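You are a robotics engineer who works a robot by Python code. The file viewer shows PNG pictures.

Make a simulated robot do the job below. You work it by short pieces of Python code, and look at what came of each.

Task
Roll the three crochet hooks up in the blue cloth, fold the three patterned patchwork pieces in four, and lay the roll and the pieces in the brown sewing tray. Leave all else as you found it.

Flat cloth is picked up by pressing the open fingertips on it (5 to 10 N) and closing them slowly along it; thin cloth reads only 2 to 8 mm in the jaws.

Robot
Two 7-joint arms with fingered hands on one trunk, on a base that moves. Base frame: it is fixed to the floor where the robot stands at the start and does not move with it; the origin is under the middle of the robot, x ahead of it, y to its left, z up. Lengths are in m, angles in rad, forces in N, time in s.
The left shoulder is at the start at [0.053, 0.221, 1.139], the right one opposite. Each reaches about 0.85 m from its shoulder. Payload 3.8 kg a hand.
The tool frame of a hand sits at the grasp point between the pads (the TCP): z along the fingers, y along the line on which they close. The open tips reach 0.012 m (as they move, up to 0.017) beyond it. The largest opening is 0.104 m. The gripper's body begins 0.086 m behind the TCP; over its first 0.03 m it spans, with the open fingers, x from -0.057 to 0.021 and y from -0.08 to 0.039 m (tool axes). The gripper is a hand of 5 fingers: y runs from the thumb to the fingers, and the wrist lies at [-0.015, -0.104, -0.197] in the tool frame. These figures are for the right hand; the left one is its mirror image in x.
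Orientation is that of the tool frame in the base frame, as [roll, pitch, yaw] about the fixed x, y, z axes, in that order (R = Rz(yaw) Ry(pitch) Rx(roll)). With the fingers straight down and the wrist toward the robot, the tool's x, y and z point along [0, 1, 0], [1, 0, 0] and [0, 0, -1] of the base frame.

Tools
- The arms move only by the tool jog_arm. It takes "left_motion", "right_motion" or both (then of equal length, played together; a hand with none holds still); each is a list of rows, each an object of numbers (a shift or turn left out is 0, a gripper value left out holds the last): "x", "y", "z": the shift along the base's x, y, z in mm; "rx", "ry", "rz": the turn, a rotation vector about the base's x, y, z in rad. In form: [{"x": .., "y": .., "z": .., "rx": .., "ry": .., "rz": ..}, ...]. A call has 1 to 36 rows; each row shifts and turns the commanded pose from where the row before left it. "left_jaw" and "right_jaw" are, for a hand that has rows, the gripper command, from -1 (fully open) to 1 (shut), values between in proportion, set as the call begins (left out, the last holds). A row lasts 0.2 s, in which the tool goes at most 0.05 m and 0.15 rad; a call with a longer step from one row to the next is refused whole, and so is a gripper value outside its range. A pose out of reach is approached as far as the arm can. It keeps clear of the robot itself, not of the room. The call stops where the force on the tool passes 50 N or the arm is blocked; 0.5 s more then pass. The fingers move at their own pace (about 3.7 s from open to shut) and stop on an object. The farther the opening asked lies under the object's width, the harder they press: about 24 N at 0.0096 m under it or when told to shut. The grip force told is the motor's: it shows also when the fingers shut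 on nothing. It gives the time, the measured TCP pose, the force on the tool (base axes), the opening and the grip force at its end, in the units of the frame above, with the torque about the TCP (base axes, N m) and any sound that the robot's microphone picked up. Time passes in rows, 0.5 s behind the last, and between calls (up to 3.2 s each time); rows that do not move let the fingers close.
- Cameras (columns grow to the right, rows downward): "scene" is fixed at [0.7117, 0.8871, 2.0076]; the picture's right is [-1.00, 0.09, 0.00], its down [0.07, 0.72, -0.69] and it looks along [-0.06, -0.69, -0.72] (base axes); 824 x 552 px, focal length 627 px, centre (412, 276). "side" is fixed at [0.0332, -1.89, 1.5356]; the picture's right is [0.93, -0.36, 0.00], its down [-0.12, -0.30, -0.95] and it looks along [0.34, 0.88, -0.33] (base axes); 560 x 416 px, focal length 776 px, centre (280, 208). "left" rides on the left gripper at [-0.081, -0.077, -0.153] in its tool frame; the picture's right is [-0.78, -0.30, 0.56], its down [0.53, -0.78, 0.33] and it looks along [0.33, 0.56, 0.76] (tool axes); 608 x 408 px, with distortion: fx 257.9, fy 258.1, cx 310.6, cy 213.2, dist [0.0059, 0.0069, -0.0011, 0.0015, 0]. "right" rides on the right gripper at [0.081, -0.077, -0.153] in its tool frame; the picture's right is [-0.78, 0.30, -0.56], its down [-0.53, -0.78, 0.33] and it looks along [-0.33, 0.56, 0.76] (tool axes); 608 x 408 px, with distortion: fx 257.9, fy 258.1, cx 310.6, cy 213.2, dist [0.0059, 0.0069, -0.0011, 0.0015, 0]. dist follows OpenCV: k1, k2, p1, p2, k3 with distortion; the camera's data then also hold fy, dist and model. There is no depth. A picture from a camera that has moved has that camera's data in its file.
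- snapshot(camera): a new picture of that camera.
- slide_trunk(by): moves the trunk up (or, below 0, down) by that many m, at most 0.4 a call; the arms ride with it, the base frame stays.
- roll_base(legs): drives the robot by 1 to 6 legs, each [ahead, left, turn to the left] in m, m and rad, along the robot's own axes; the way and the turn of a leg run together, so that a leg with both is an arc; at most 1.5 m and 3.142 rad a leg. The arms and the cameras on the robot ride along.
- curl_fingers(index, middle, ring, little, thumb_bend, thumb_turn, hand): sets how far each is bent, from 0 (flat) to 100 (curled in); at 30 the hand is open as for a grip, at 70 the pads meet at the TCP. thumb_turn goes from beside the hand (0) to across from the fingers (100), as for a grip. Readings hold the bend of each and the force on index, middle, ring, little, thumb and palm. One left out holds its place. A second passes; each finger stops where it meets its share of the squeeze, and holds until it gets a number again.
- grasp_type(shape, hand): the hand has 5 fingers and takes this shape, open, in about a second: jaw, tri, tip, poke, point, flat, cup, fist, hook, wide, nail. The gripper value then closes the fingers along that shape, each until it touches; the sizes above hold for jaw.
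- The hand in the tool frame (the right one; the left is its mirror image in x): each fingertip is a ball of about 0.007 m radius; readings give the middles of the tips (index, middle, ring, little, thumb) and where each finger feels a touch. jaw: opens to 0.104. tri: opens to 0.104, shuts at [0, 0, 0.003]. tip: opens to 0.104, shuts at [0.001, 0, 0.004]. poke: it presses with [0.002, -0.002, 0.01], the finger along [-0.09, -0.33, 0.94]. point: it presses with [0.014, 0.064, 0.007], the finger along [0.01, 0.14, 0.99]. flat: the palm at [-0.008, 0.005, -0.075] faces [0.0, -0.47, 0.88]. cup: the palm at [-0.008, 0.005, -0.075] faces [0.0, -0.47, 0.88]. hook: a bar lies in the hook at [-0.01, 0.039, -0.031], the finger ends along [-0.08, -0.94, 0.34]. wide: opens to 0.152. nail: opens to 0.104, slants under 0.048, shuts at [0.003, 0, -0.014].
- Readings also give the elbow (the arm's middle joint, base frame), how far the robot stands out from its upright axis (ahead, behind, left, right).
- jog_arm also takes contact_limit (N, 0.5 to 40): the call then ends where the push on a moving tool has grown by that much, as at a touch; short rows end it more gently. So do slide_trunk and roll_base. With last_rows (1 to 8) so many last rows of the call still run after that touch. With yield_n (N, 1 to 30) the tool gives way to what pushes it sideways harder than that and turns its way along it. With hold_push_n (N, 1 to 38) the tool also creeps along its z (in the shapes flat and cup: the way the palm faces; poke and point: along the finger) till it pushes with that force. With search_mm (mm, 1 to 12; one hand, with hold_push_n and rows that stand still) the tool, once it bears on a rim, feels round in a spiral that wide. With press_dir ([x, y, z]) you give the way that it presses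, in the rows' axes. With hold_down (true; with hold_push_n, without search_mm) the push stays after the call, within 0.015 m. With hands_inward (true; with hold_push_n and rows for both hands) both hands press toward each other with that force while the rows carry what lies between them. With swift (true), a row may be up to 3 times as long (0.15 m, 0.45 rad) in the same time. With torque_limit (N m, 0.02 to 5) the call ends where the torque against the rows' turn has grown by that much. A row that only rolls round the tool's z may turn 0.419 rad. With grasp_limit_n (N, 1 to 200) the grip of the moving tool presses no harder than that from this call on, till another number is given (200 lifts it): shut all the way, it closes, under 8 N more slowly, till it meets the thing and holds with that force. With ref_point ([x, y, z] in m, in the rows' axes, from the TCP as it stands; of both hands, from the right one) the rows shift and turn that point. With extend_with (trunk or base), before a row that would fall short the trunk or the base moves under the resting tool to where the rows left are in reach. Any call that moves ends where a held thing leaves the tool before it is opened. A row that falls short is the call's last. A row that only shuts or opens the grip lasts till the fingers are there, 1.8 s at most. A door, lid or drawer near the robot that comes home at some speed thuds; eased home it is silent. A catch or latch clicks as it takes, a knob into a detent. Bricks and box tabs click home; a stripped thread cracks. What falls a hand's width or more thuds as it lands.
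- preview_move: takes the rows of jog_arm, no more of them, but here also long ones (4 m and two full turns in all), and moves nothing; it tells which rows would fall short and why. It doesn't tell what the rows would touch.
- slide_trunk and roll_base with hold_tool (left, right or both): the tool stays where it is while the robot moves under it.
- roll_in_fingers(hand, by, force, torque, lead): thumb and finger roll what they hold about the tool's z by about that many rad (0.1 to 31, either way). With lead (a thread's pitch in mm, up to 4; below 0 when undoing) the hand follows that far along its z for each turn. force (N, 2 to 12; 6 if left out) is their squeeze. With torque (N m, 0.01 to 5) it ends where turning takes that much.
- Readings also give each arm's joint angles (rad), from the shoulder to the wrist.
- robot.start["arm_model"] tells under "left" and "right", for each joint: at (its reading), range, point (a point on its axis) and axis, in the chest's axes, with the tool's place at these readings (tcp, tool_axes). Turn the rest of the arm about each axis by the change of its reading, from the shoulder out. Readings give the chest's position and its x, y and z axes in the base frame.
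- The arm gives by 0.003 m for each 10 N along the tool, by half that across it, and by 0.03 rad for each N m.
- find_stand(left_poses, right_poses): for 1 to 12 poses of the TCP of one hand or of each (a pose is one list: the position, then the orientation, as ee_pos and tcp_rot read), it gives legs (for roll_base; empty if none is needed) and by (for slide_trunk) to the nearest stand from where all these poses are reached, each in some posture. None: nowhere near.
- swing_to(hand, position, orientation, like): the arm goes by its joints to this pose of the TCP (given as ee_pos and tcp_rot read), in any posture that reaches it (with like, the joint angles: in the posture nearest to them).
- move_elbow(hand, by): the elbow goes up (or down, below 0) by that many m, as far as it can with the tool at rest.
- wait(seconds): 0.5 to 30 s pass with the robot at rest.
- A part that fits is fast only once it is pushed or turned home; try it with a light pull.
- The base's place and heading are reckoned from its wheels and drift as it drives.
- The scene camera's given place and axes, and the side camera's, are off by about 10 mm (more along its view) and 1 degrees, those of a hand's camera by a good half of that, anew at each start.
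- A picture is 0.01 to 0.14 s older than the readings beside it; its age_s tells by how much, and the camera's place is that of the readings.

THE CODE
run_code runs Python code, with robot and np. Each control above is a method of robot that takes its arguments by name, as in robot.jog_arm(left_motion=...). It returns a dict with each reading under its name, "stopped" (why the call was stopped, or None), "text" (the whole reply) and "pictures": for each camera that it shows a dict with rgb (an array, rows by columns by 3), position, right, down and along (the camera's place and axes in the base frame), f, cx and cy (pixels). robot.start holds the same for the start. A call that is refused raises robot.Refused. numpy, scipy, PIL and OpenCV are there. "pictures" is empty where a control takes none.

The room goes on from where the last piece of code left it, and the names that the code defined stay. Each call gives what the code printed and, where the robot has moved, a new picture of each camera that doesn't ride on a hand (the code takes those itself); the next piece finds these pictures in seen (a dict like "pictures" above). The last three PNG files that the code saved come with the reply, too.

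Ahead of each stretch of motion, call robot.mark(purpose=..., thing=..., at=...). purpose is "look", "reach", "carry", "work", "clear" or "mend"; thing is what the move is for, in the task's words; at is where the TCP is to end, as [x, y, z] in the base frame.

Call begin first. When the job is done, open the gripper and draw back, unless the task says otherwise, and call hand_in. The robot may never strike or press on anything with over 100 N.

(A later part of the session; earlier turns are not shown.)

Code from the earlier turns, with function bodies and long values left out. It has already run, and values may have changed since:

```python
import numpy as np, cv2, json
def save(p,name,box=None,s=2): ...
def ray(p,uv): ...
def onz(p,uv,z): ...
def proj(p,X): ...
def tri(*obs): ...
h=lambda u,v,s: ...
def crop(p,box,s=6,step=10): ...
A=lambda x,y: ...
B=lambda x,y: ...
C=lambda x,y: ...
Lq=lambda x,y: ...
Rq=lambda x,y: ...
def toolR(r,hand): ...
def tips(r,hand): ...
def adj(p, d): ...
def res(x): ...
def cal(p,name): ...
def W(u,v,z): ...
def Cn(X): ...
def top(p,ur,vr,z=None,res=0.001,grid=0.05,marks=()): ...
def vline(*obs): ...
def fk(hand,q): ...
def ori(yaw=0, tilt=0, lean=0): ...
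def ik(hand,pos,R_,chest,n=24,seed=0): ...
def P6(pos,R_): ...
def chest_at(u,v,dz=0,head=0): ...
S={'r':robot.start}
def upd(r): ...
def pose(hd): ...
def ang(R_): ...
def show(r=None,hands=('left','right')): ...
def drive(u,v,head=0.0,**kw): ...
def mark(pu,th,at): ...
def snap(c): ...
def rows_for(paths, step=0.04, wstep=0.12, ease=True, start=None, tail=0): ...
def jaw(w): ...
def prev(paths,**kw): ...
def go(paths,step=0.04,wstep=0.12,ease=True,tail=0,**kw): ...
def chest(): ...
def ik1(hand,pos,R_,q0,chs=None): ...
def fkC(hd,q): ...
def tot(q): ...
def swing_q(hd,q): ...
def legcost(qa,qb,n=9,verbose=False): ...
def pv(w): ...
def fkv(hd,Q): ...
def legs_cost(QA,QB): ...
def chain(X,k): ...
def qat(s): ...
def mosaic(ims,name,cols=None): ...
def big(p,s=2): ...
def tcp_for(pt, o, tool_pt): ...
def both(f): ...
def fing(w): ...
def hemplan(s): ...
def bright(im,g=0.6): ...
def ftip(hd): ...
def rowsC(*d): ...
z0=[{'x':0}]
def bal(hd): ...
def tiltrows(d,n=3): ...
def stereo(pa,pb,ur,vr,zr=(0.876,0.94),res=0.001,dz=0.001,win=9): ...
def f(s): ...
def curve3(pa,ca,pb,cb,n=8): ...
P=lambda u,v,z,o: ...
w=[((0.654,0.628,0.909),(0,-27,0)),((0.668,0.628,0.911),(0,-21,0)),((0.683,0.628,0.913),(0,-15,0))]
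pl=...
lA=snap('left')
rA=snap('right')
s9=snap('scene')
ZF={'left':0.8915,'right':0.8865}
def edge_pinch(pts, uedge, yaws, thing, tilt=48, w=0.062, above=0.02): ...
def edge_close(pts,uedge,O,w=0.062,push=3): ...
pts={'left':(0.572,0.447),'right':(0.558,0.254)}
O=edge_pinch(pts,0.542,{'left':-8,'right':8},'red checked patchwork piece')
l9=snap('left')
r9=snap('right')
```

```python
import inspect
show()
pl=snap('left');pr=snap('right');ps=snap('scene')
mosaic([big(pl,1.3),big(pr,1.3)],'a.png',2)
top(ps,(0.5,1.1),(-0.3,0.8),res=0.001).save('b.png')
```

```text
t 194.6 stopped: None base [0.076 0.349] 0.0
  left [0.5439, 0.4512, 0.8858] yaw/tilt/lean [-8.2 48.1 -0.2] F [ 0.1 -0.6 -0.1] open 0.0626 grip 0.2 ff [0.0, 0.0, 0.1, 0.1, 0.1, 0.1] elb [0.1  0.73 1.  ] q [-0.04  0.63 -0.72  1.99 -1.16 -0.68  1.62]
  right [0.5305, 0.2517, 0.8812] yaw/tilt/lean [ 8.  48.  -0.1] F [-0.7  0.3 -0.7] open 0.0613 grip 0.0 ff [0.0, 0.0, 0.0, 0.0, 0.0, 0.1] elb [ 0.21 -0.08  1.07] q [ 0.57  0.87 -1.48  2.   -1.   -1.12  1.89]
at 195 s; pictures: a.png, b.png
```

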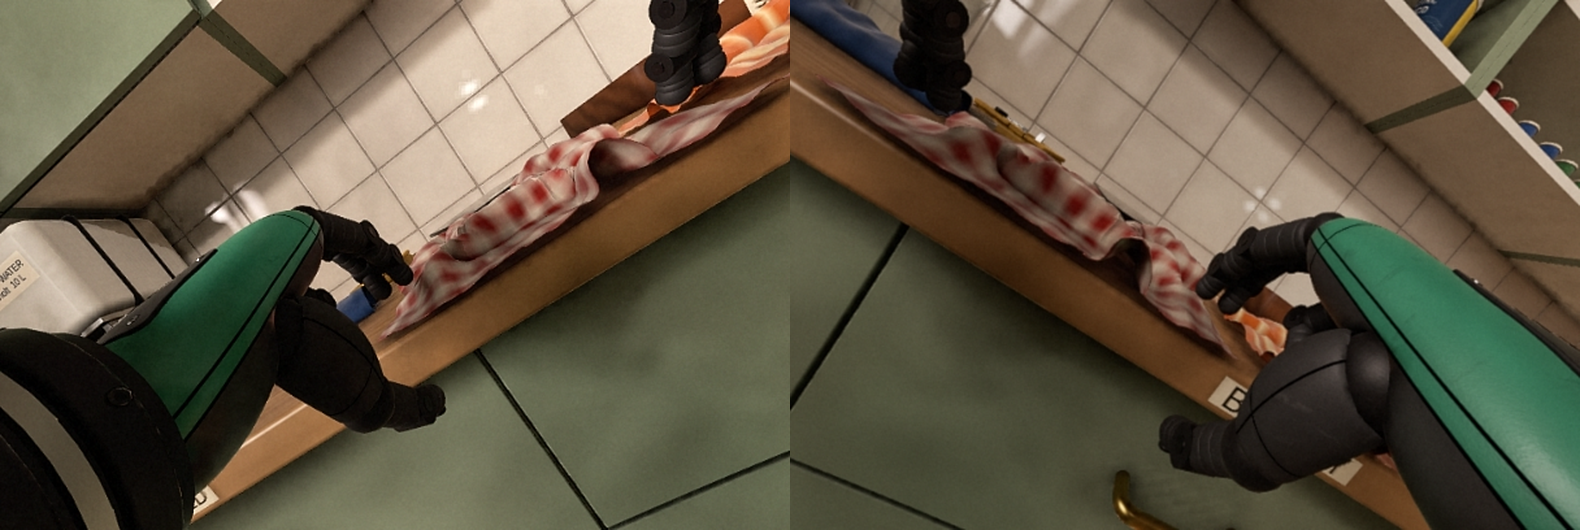

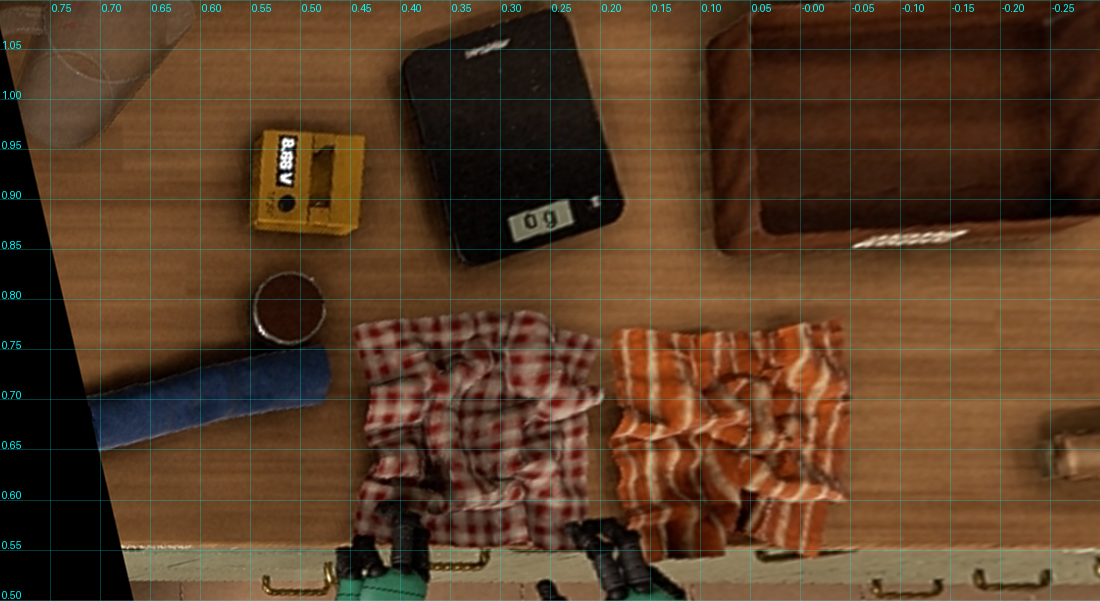

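```python
edge_close(pts,0.542,O)
pl=snap('left');pr=snap('right')
mosaic([big(pl,1.3),big(pr,1.3)],'a.png',2)
```

```text
dragged [array([0.544, 0.447, 0.891]), array([0.545, 0.253, 0.886])]
t 201.6 stopped: None base [0.076 0.349] 0.0
  left [0.5353, 0.448, 0.8931] yaw/tilt/lean [-8.1 47.9  0.2] F [-0.1 -0.8  0.3] open 0.0 grip 15.2 ff [0.0, 0.0, 0.0, 0.1, 0.0, 0.0] elb [0.1  0.73 1.  ] q [-0.07  0.62 -0.72  2.03 -1.14 -0.69  1.56]
  right [0.5362, 0.2523, 0.8886] yaw/tilt/lean [ 7.9 48.  -0.2] F [-0.6  0.4  0.8] open 0.0 grip 10.9 ff [0.1, 0.0, 0.0, 0.1, 0.0, 0.0] elb [ 0.21 -0.08  1.07] q [ 0.57  0.87 -1.44  2.01 -0.98 -1.1   1.87]
left [[-0.0101, 0.0014, 0.0042], [0.0072, 0.0041, 0.006], [-0.0005, -0.0073, 0.0043]]
right [[0.0097, 0.004, 0.0034], [-0.0087, 0.0037, 0.0052], [0.0005, -0.0093, 0.0058]]
at 202 s; pictures: scene, side, a.png
```

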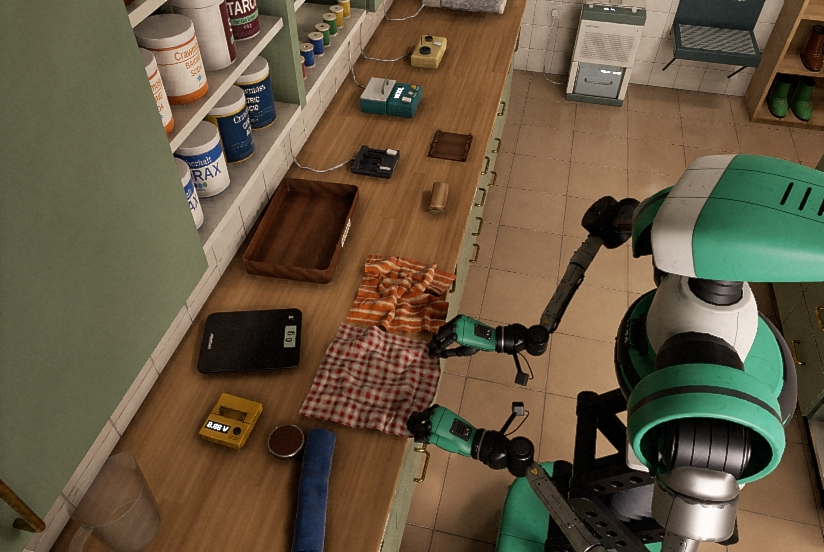

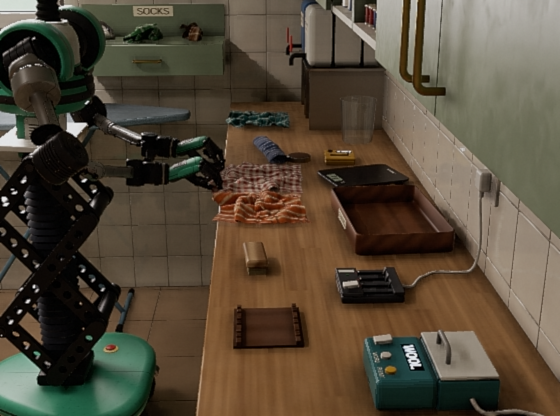

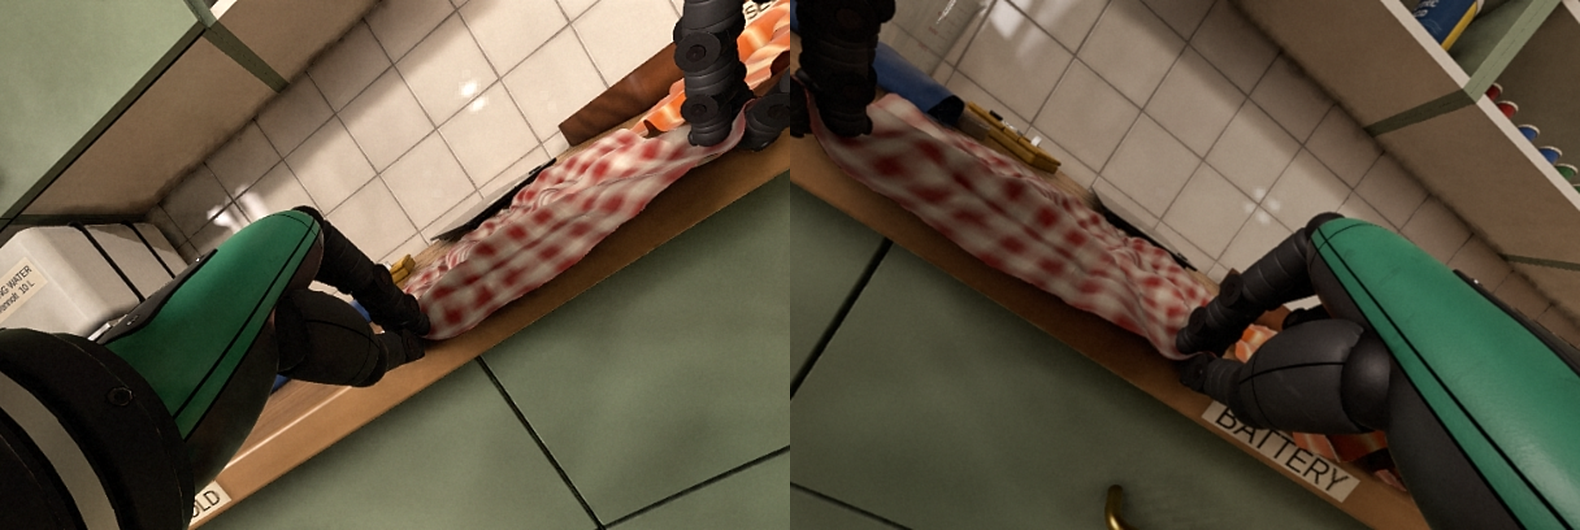

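```python
ps=cal(seen['scene'],'scene')
top(ps,(0.48,0.88),(0.12,0.56),res=0.0005,z=0.883).save('b.png')
mosaic([bright(crop(pl,(260,180,400,320),5,50),0.6),bright(crop(pl,(480,40,608,168),5,50),0.6),bright(crop(pr,(240,200,380,340),5,50),0.6),bright(crop(pr,(0,20,128,148),5,50),0.6)],'a.png',2)
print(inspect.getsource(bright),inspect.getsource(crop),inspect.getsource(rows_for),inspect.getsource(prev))
```

```text
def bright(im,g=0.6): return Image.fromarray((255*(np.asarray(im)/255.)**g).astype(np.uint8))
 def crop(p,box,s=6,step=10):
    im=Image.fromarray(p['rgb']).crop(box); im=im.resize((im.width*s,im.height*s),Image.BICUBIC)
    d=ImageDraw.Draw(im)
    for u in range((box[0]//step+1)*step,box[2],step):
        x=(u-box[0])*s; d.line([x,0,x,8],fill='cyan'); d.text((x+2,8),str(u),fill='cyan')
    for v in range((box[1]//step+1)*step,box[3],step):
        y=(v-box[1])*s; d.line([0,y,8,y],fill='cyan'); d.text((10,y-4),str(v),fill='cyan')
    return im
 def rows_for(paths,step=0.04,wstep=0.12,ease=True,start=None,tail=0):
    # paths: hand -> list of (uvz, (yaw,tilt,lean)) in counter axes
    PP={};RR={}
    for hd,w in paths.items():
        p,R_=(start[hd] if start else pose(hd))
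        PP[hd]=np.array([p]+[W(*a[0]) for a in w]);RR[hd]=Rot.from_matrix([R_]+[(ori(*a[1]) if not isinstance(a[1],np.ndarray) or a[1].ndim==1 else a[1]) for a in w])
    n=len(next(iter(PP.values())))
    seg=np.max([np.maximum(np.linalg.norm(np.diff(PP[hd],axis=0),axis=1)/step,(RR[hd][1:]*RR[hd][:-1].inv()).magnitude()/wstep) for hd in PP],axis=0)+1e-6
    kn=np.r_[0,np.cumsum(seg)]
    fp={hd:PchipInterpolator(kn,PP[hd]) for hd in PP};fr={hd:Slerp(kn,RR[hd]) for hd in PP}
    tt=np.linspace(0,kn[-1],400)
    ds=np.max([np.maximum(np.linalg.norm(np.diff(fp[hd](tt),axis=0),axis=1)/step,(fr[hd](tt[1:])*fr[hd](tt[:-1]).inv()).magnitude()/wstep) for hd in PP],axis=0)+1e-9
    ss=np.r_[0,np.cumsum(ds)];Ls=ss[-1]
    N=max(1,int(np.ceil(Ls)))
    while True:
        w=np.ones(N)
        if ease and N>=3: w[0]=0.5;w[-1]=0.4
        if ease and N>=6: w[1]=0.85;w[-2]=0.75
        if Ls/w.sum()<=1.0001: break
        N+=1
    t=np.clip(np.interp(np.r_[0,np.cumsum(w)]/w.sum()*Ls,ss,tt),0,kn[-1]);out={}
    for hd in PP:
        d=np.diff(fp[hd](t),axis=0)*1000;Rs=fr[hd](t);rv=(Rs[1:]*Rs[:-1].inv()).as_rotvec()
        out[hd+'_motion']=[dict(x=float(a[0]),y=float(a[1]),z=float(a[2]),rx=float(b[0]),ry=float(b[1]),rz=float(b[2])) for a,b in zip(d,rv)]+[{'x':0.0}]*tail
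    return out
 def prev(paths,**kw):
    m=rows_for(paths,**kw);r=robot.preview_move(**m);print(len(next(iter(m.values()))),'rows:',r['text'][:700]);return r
at 202 s; pictures: b.png, a.png
```

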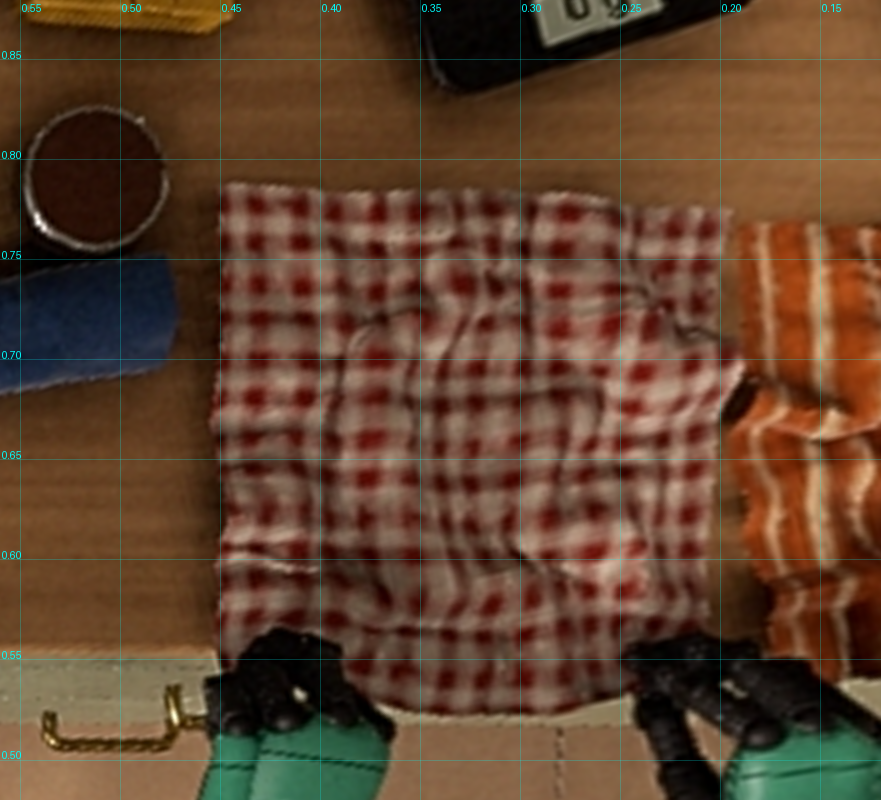

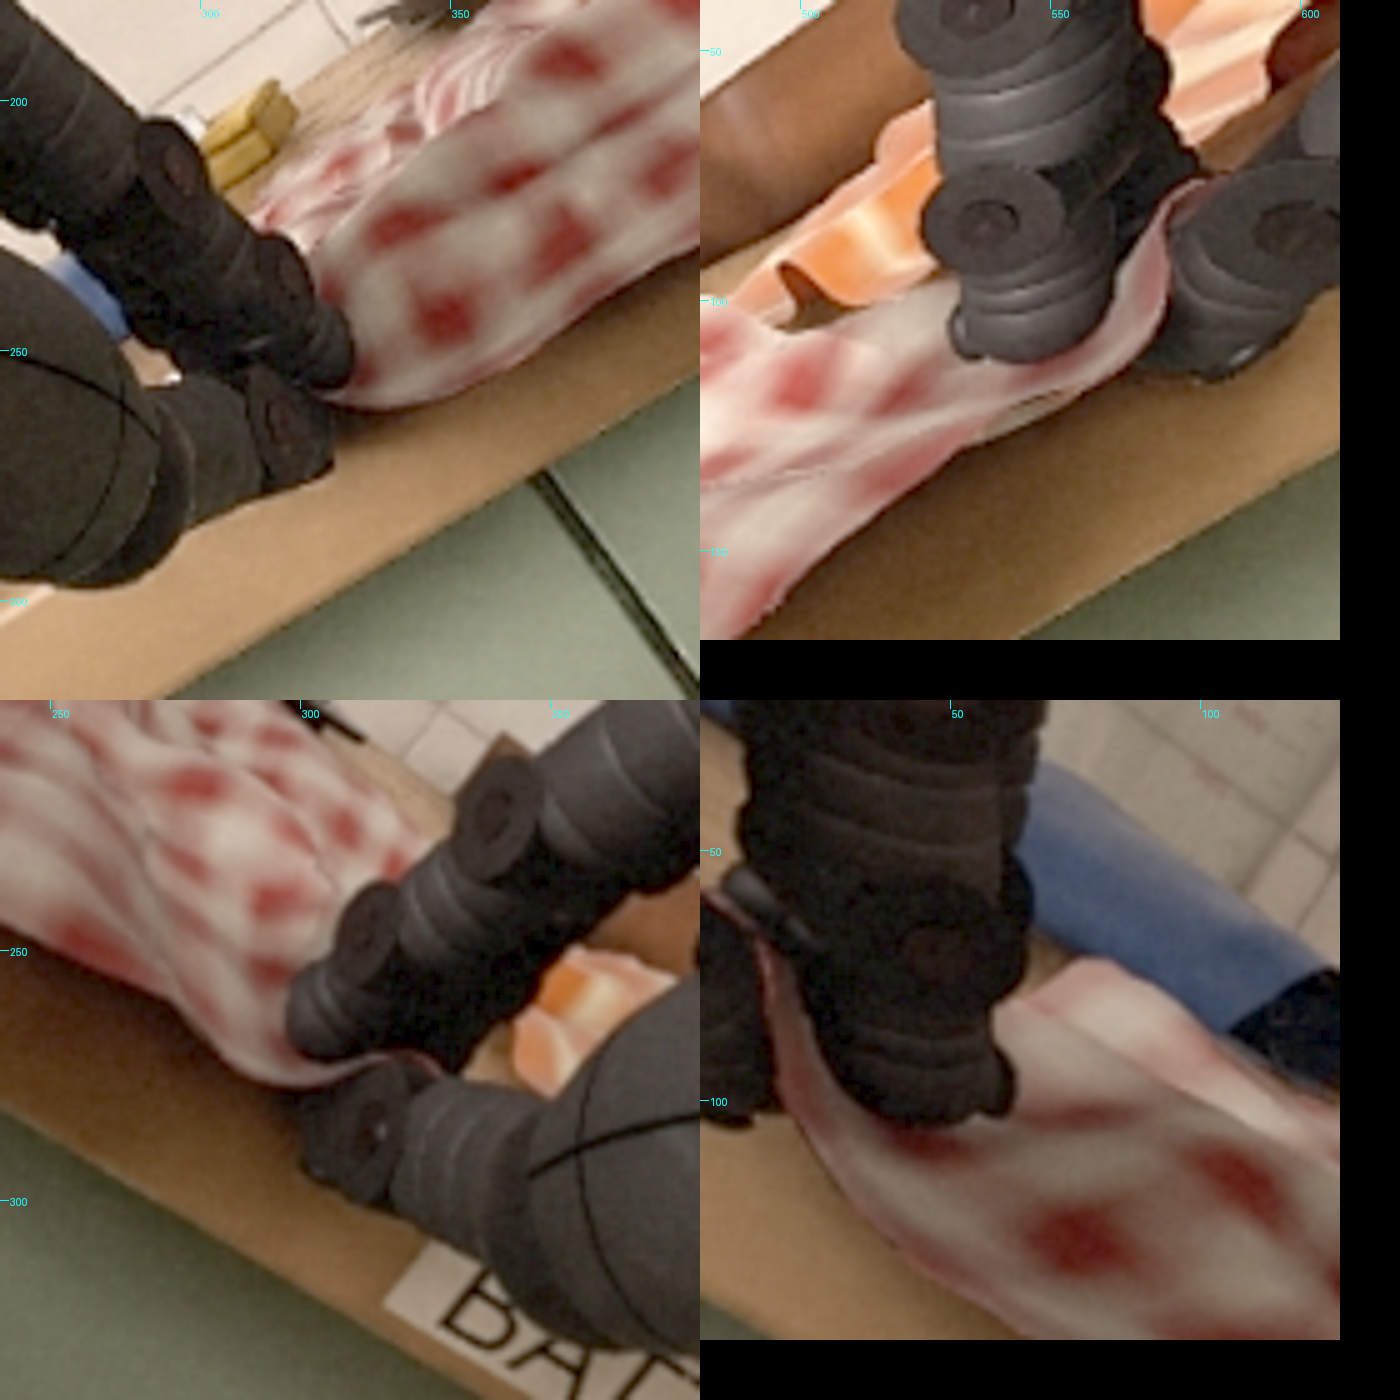

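```python
print(np.array(S['r']['left_fingertips']),np.array(S['r']['right_fingertips']))
vL,vR=0.452,0.248
p1={'left':[((0.505,vL,0.925),(-8,42,0)),((0.535,vL,0.985),(-10,30,0)),((0.60,vL,1.015),(-12,15,0))],'right':[((0.505,vR,0.92),(8,42,0)),((0.535,vR,0.98),(10,30,0)),((0.60,vR,1.008),(12,15,0))]}
prev(p1,step=0.025)
p2={'left':p1['left']+[((0.68,vL,0.97),(-14,0,0)),((0.725,vL,0.902),(-15,-15,0))],'right':p1['right']+[((0.68,vR,0.963),(14,0,0)),((0.725,vR,0.894),(15,-15,0))]}
prev(p2,step=0.03);
```

```text
[[-0.01   0.001  0.004]
 [ 0.007  0.004  0.006]
 [ 0.025 -0.007 -0.056]
 [ 0.036 -0.008 -0.062]
 [-0.001 -0.007  0.004]] [[ 0.01   0.004  0.003]
 [-0.009  0.004  0.005]
 [-0.025 -0.006 -0.054]
 [-0.036 -0.007 -0.062]
 [ 0.001 -0.009  0.006]]
10 rows: every row is in reach
left fingertips at the last pose, as now bent (base frame): [[0.711, 0.23, 1.011], [0.72, 0.242, 1.01], [0.706, 0.27, 1.071], [0.71, 0.28, 1.076], [0.709, 0.241, 1.009]]
right fingertips at the last pose, as now bent (base frame): [[0.652, 0.051, 1.005], [0.651, 0.038, 1.003], [0.623, 0.021, 1.063], [0.619, 0.011, 1.068], [0.64, 0.045, 1.001]]
14 rows: every row is in reach
left fingertips at the last pose, as now bent (base frame): [[0.828, 0.191, 0.897], [0.836, 0.203, 0.896], [0.852, 0.213, 0.961], [0.86, 0.221, 0.967], [0.826, 0.202, 0.899]]
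right fingertips at the last pose, as now bent (base frame): [[0.769, 0.012, 0.889], [0.767, -0.002, 0.888], [0.773, -0.022, 0.952], [0.773, -0.033, 0.958], [0.757, 0.005, 0.892]]
at 202 s; pictures: scene, side
```

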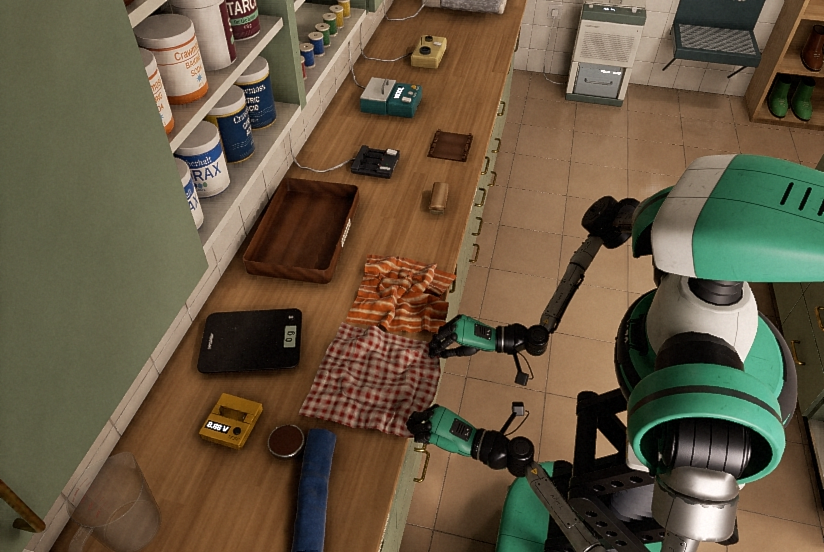

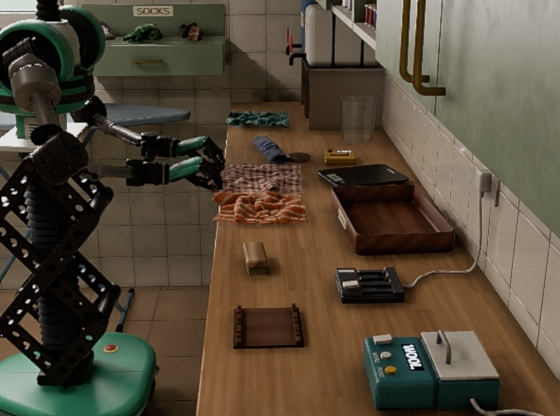

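```python
mark('work','red checked patchwork piece',(0.60,vR,1.008))
go(p1,step=0.025);show()
pl=snap('left');pr=snap('right');ps=snap('scene')
mosaic([big(pl,1.3),big(pr,1.3)],'a.png',2)
top(ps,(0.48,0.88),(0.12,0.56),res=0.0005,z=0.883).save('b.png')
```

```text
t 204.6 stopped: None base [0.076 0.349] 0.0
  left [0.6008, 0.4517, 1.0146] yaw/tilt/lean [-11.9  14.9   0.1] F [ 0.2 -2.4 -0.6] open 0.0 grip 14.5 ff [0.0, 0.0, 0.0, 0.1, 0.0, 0.0] elb [0.26 0.73 1.05] q [ 0.61  0.62 -0.66  2.08  0.35 -1.31  0.66]
  right [0.6008, 0.2482, 1.0076] yaw/tilt/lean [11.6 15.1  0.5] F [-0.3  1.8 -0.7] open 0.0 grip 15.3 ff [0.0, 0.1, 0.1, 0.0, 0.0, 0.0] elb [ 0.29 -0.08  1.15] q [ 1.08  0.88 -1.2   2.08  0.49 -1.13  1.05]
at 205 s; pictures: scene, side, a.png, b.png
```

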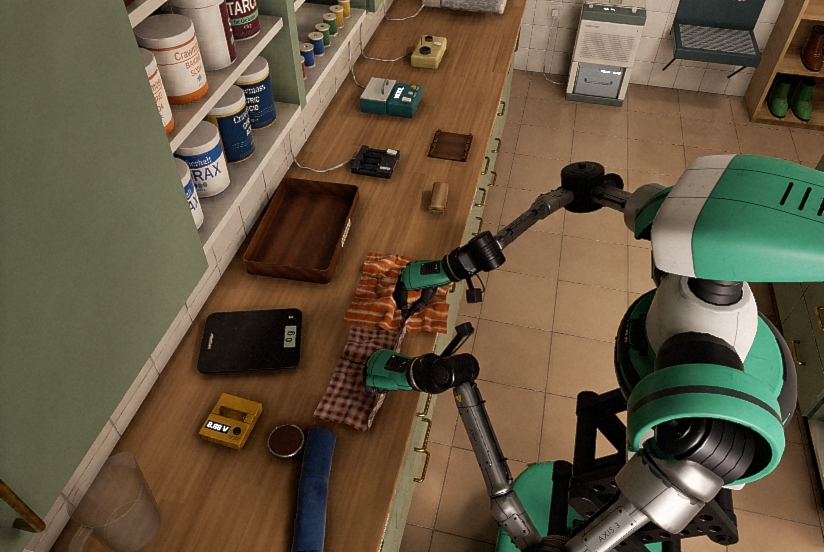

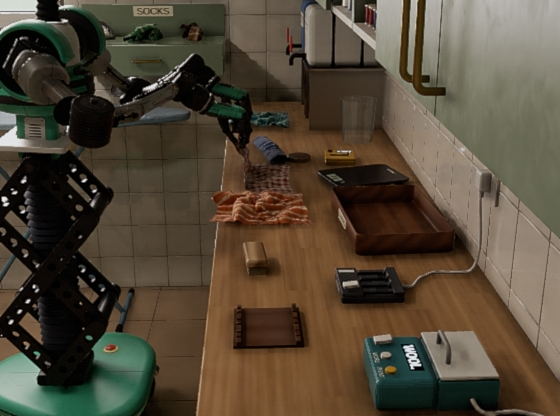

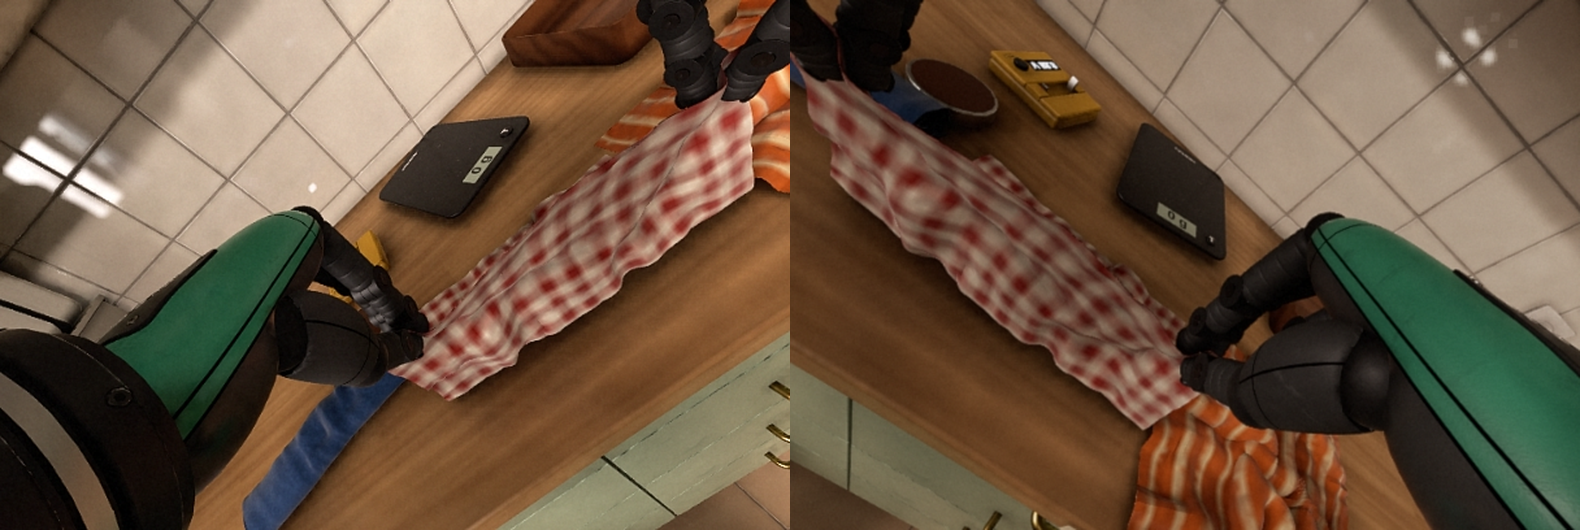

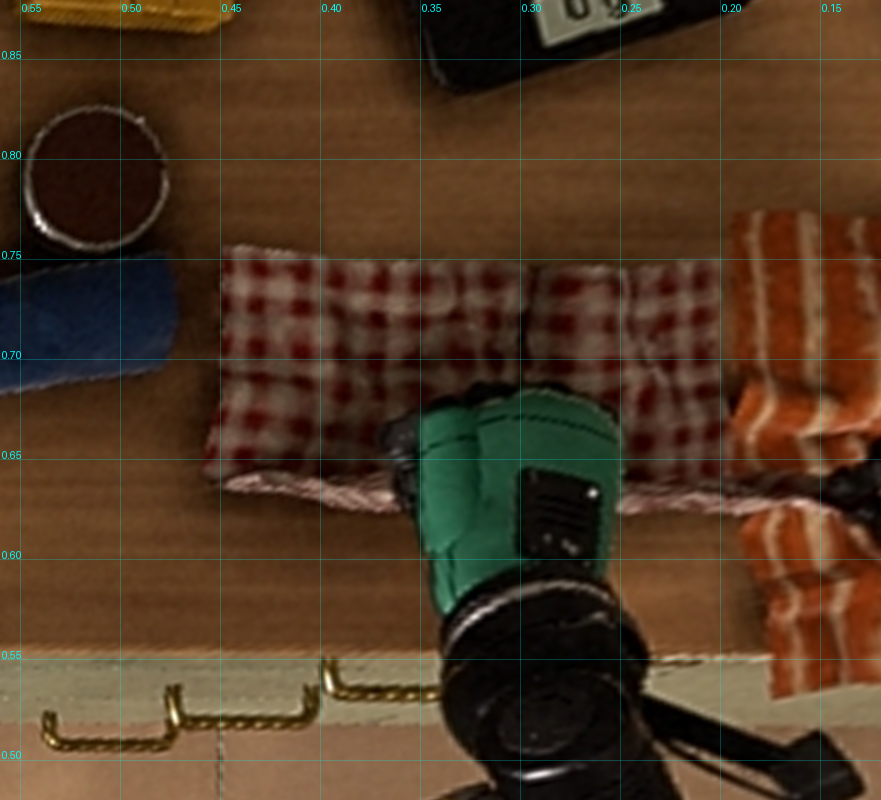

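```python
mosaic([top(pl,(0.52,0.84),(0.15,0.53),res=0.0005,z=0.883),top(pr,(0.52,0.84),(0.15,0.53),res=0.0005,z=0.883)],'a.png',2)
```

```text
at 205 s; pictures: a.png
```

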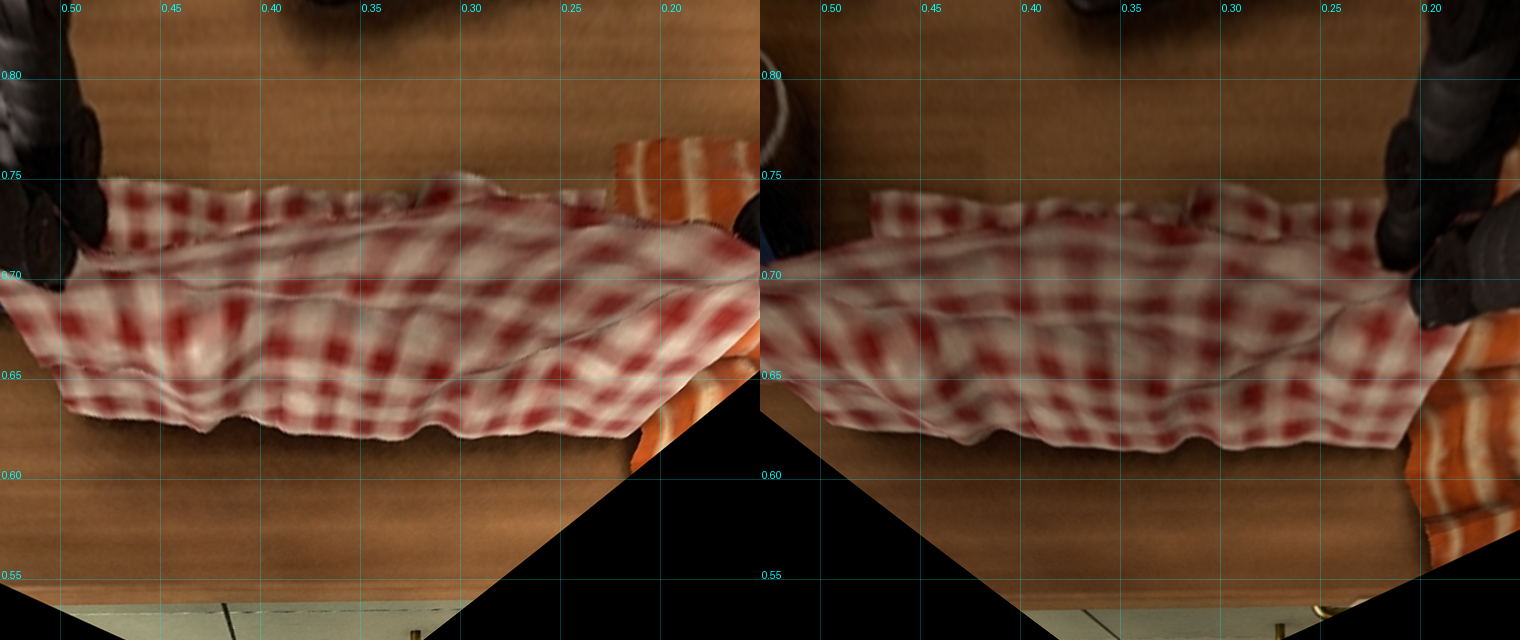

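```python
def lay_hem(tg,zz={'left':0.903,'right':0.895},yw={'left':-15,'right':15}):
    go({hd:[((p[0]-0.055,p[1],zz[hd]+0.075),(yw[hd],0,0)),((p[0]-0.008,p[1],zz[hd]+0.02),(yw[hd],-11,0)),((p[0],p[1],zz[hd]),(yw[hd],-15,0))] for hd,p in tg.items()},step=0.025)
tg={'left':(0.731,0.452),'right':(0.726,0.249)}
mark('work','red checked patchwork piece',(0.726,0.249,0.895))
lay_hem(tg);show()
pl=snap('left');pr=snap('right');ps=snap('scene')
mosaic([big(pl,1.3),big(pr,1.3)],'a.png',2)
top(ps,(0.48,0.88),(0.12,0.56),res=0.0005,z=0.883).save('b.png')
```

```text
t 207.1 stopped: None base [0.076 0.349] 0.0
  left [0.7303, 0.4517, 0.9034] yaw/tilt/lean [-14.7 -14.9  -0.1] F [ 0.7 -3.1 -0.2] open 0.0 grip 15.1 ff [0.0, 0.1, 0.0, 0.0, 0.0, 0.1] elb [0.37 0.58 1.13] q [ 1.14  0.1  -0.75  0.7   0.65 -1.23  0.12]
  right [0.7255, 0.2492, 0.8946] yaw/tilt/lean [ 15.4 -14.8   0.1] F [0.  2.8 0.2] open 0.0 grip 15.7 ff [0.1, 0.0, 0.0, 0.1, 0.0, 0.0] elb [0.38 0.09 1.15] q [ 1.27  0.21 -1.24  0.73  1.07 -1.1   0.24]
at 207 s; pictures: scene, side, a.png, b.png
```

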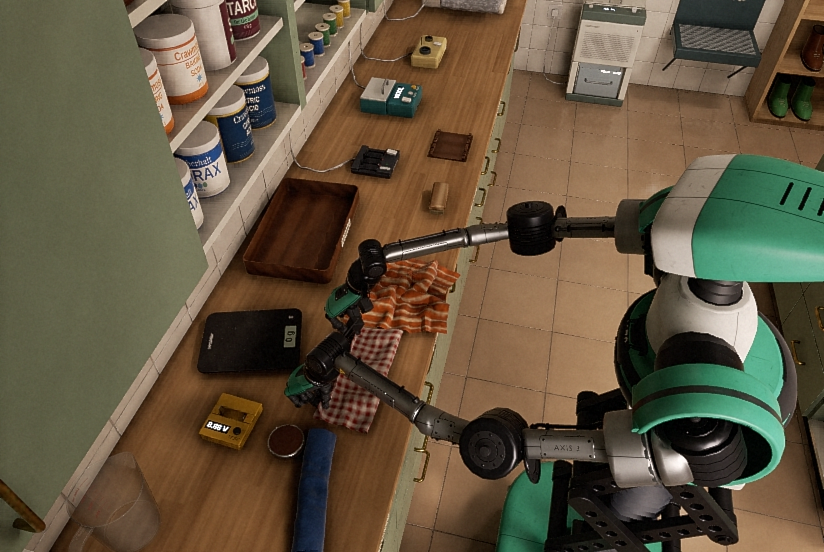

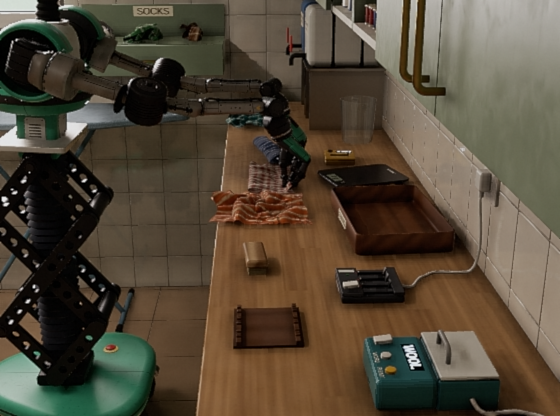

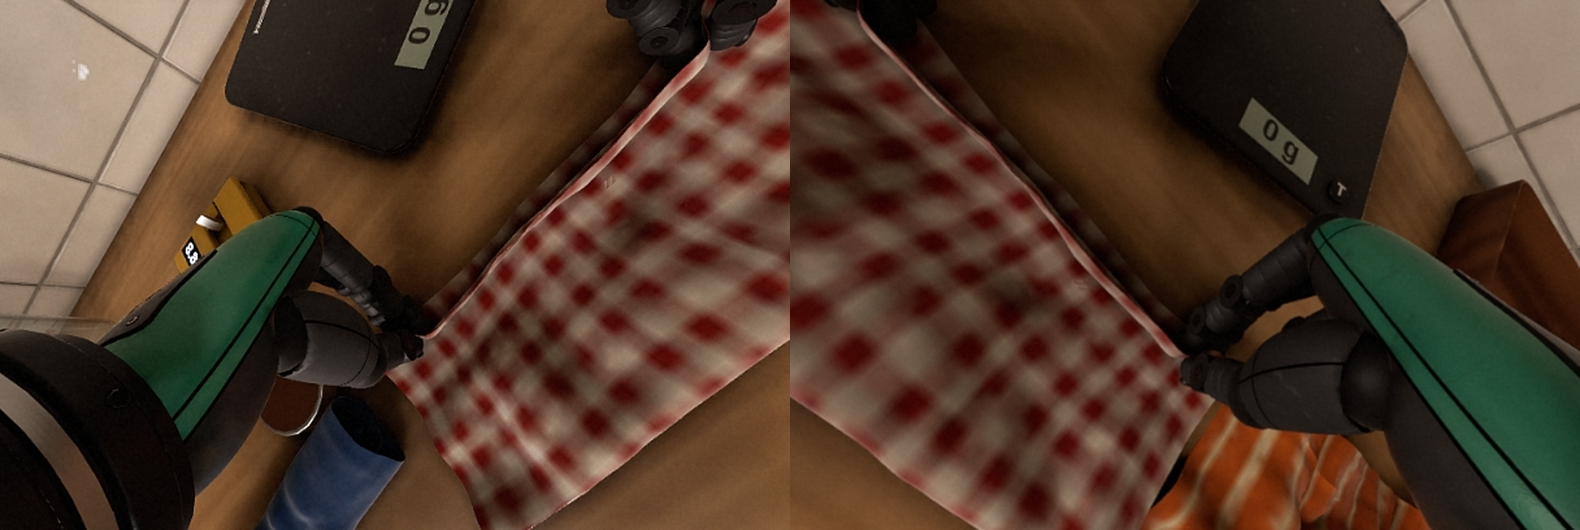

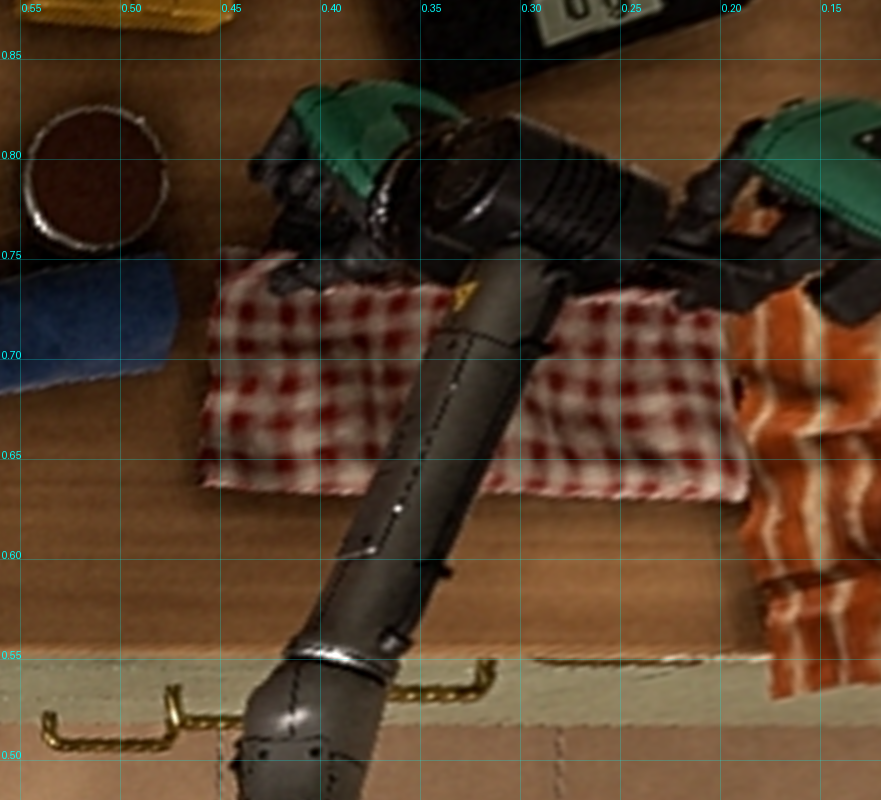

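```python
def rel_hem(hands=('left','right'),w=0.034):
    mm={}
    for hd in hands:
        s=1 if hd=='left' else -1
        mm[hd+'_motion']=rowsC((1,-s*1.5,0),(4,0,0.5),(6,0,0.5),(7,0,0.5),(7,0,1),(7,0,1),(6,0,4),(2,0,14));mm[hd+'_jaw']=jaw(w)
    return upd(robot.jog_arm(**mm))
mark('clear','red checked patchwork piece',(0.766,0.25,0.917))
rel_hem();show()
pl=snap('left');pr=snap('right');ps=snap('scene')
mosaic([big(pl,1.3),big(pr,1.3)],'a.png',2)
top(ps,(0.48,0.88),(0.12,0.56),res=0.0005,z=0.883).save('b.png')
```

```text
t 208.6 stopped: None base [0.076 0.349] 0.0
  left [0.7515, 0.4508, 0.9053] yaw/tilt/lean [-14.7 -14.9  -0.2] F [ 0.9 -0.4 -0.7] open 0.0338 grip 0.0 ff [0.1, 0.0, 0.0, 0.1, 0.0, 0.0] elb [0.39 0.52 1.19] q [ 1.35 -0.09 -0.71  0.16  0.69 -1.05 -0.07]
  right [0.7489, 0.2499, 0.8973] yaw/tilt/lean [ 15.4 -14.9   0.2] F [ 0.2 -0.2 -0.5] open 0.0348 grip 0.0 ff [0.1, 0.0, 0.0, 0.0, 0.1, 0.0] elb [0.39 0.17 1.18] q [ 1.36 -0.05 -1.18  0.21  1.14 -1.02 -0.03]
at 209 s; pictures: scene, side, a.png, b.png
```

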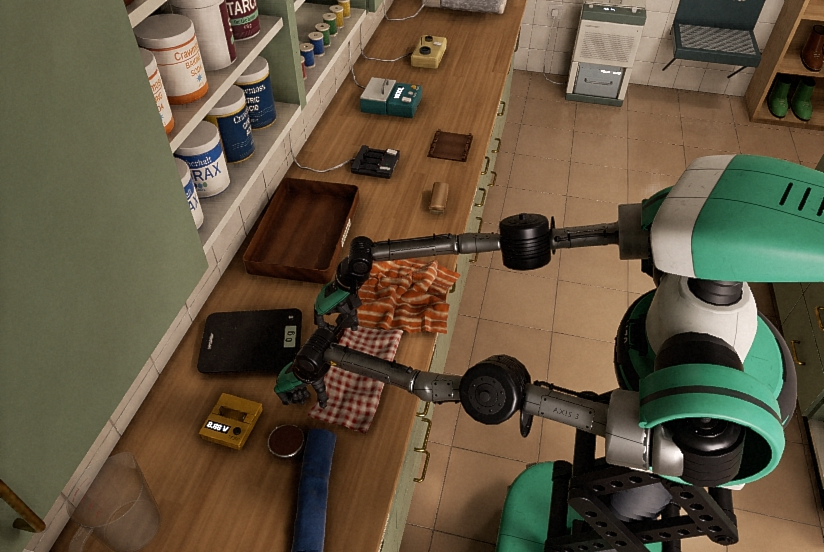

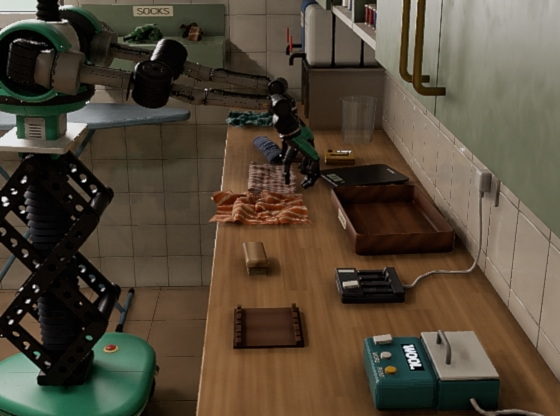

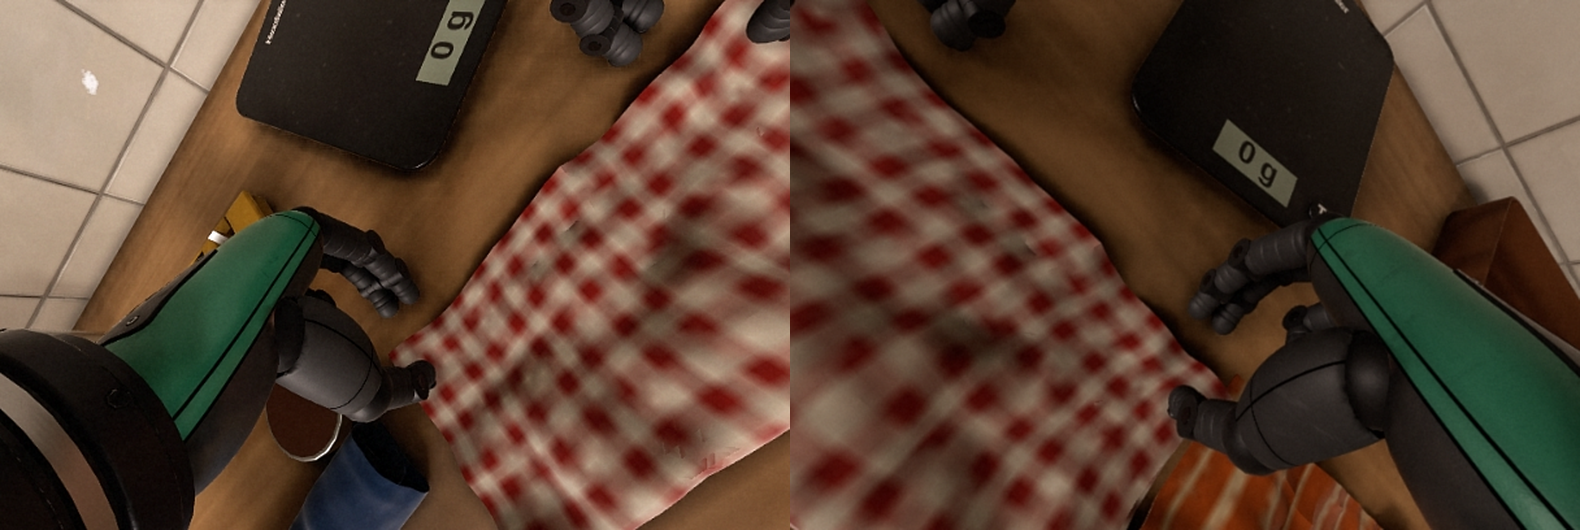

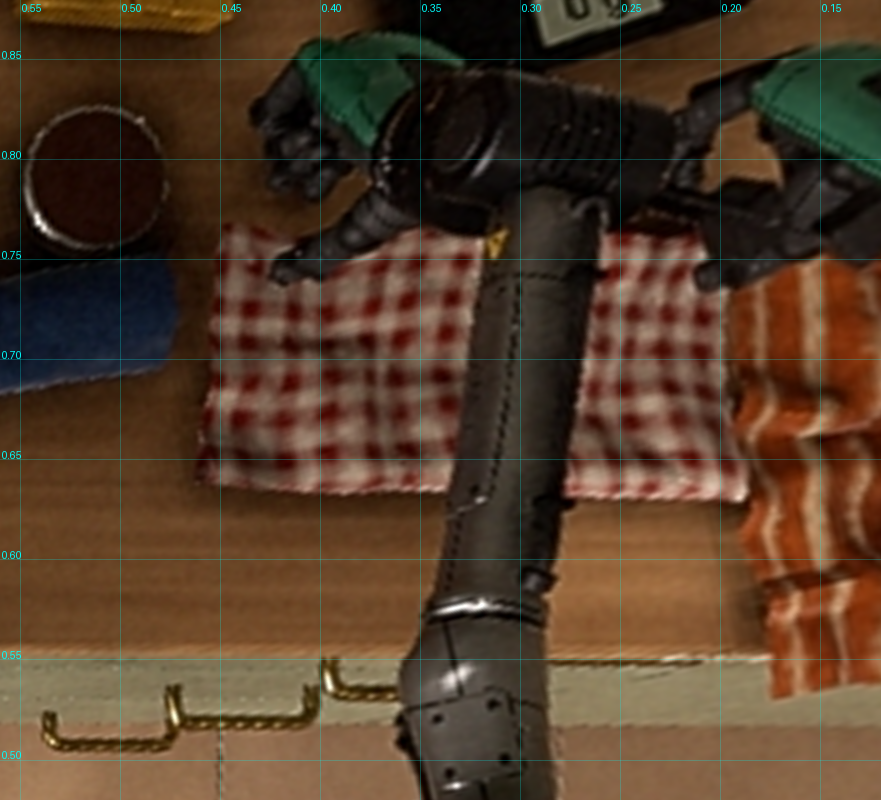

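```python
pa={'left':[((0.735,0.445,0.945),(-22,-10,0)),((0.695,0.385,0.965),(-62,0,0)),((0.685,0.346,0.92),(-90,0.8,0))],
    'right':[((0.735,0.24,0.94),(15,-10,0)),((0.64,0.17,0.98),(15,12,0)),((0.56,0.11,0.985),(15,32,0))]}
prev(pa,step=0.035,wstep=0.14)
mosaic([top(pl,(0.58,0.82),(0.15,0.53),res=0.0005,z=0.886),top(pr,(0.58,0.82),(0.15,0.53),res=0.0005,z=0.886)],'a.png',2)
```

```text
12 rows: every row is in reach
left fingertips at the last pose, as now bent (base frame): [[0.743, 0.09, 0.916], [0.759, 0.084, 0.916], [0.785, 0.109, 0.975], [0.796, 0.107, 0.982], [0.767, 0.133, 0.916]]
right fingertips at the last pose, as now bent (base frame): [[0.59, -0.067, 0.995], [0.589, -0.085, 0.995], [0.53, -0.097, 1.029], [0.525, -0.108, 1.034], [0.548, -0.072, 0.97]]
at 209 s; pictures: scene, side, a.png
```

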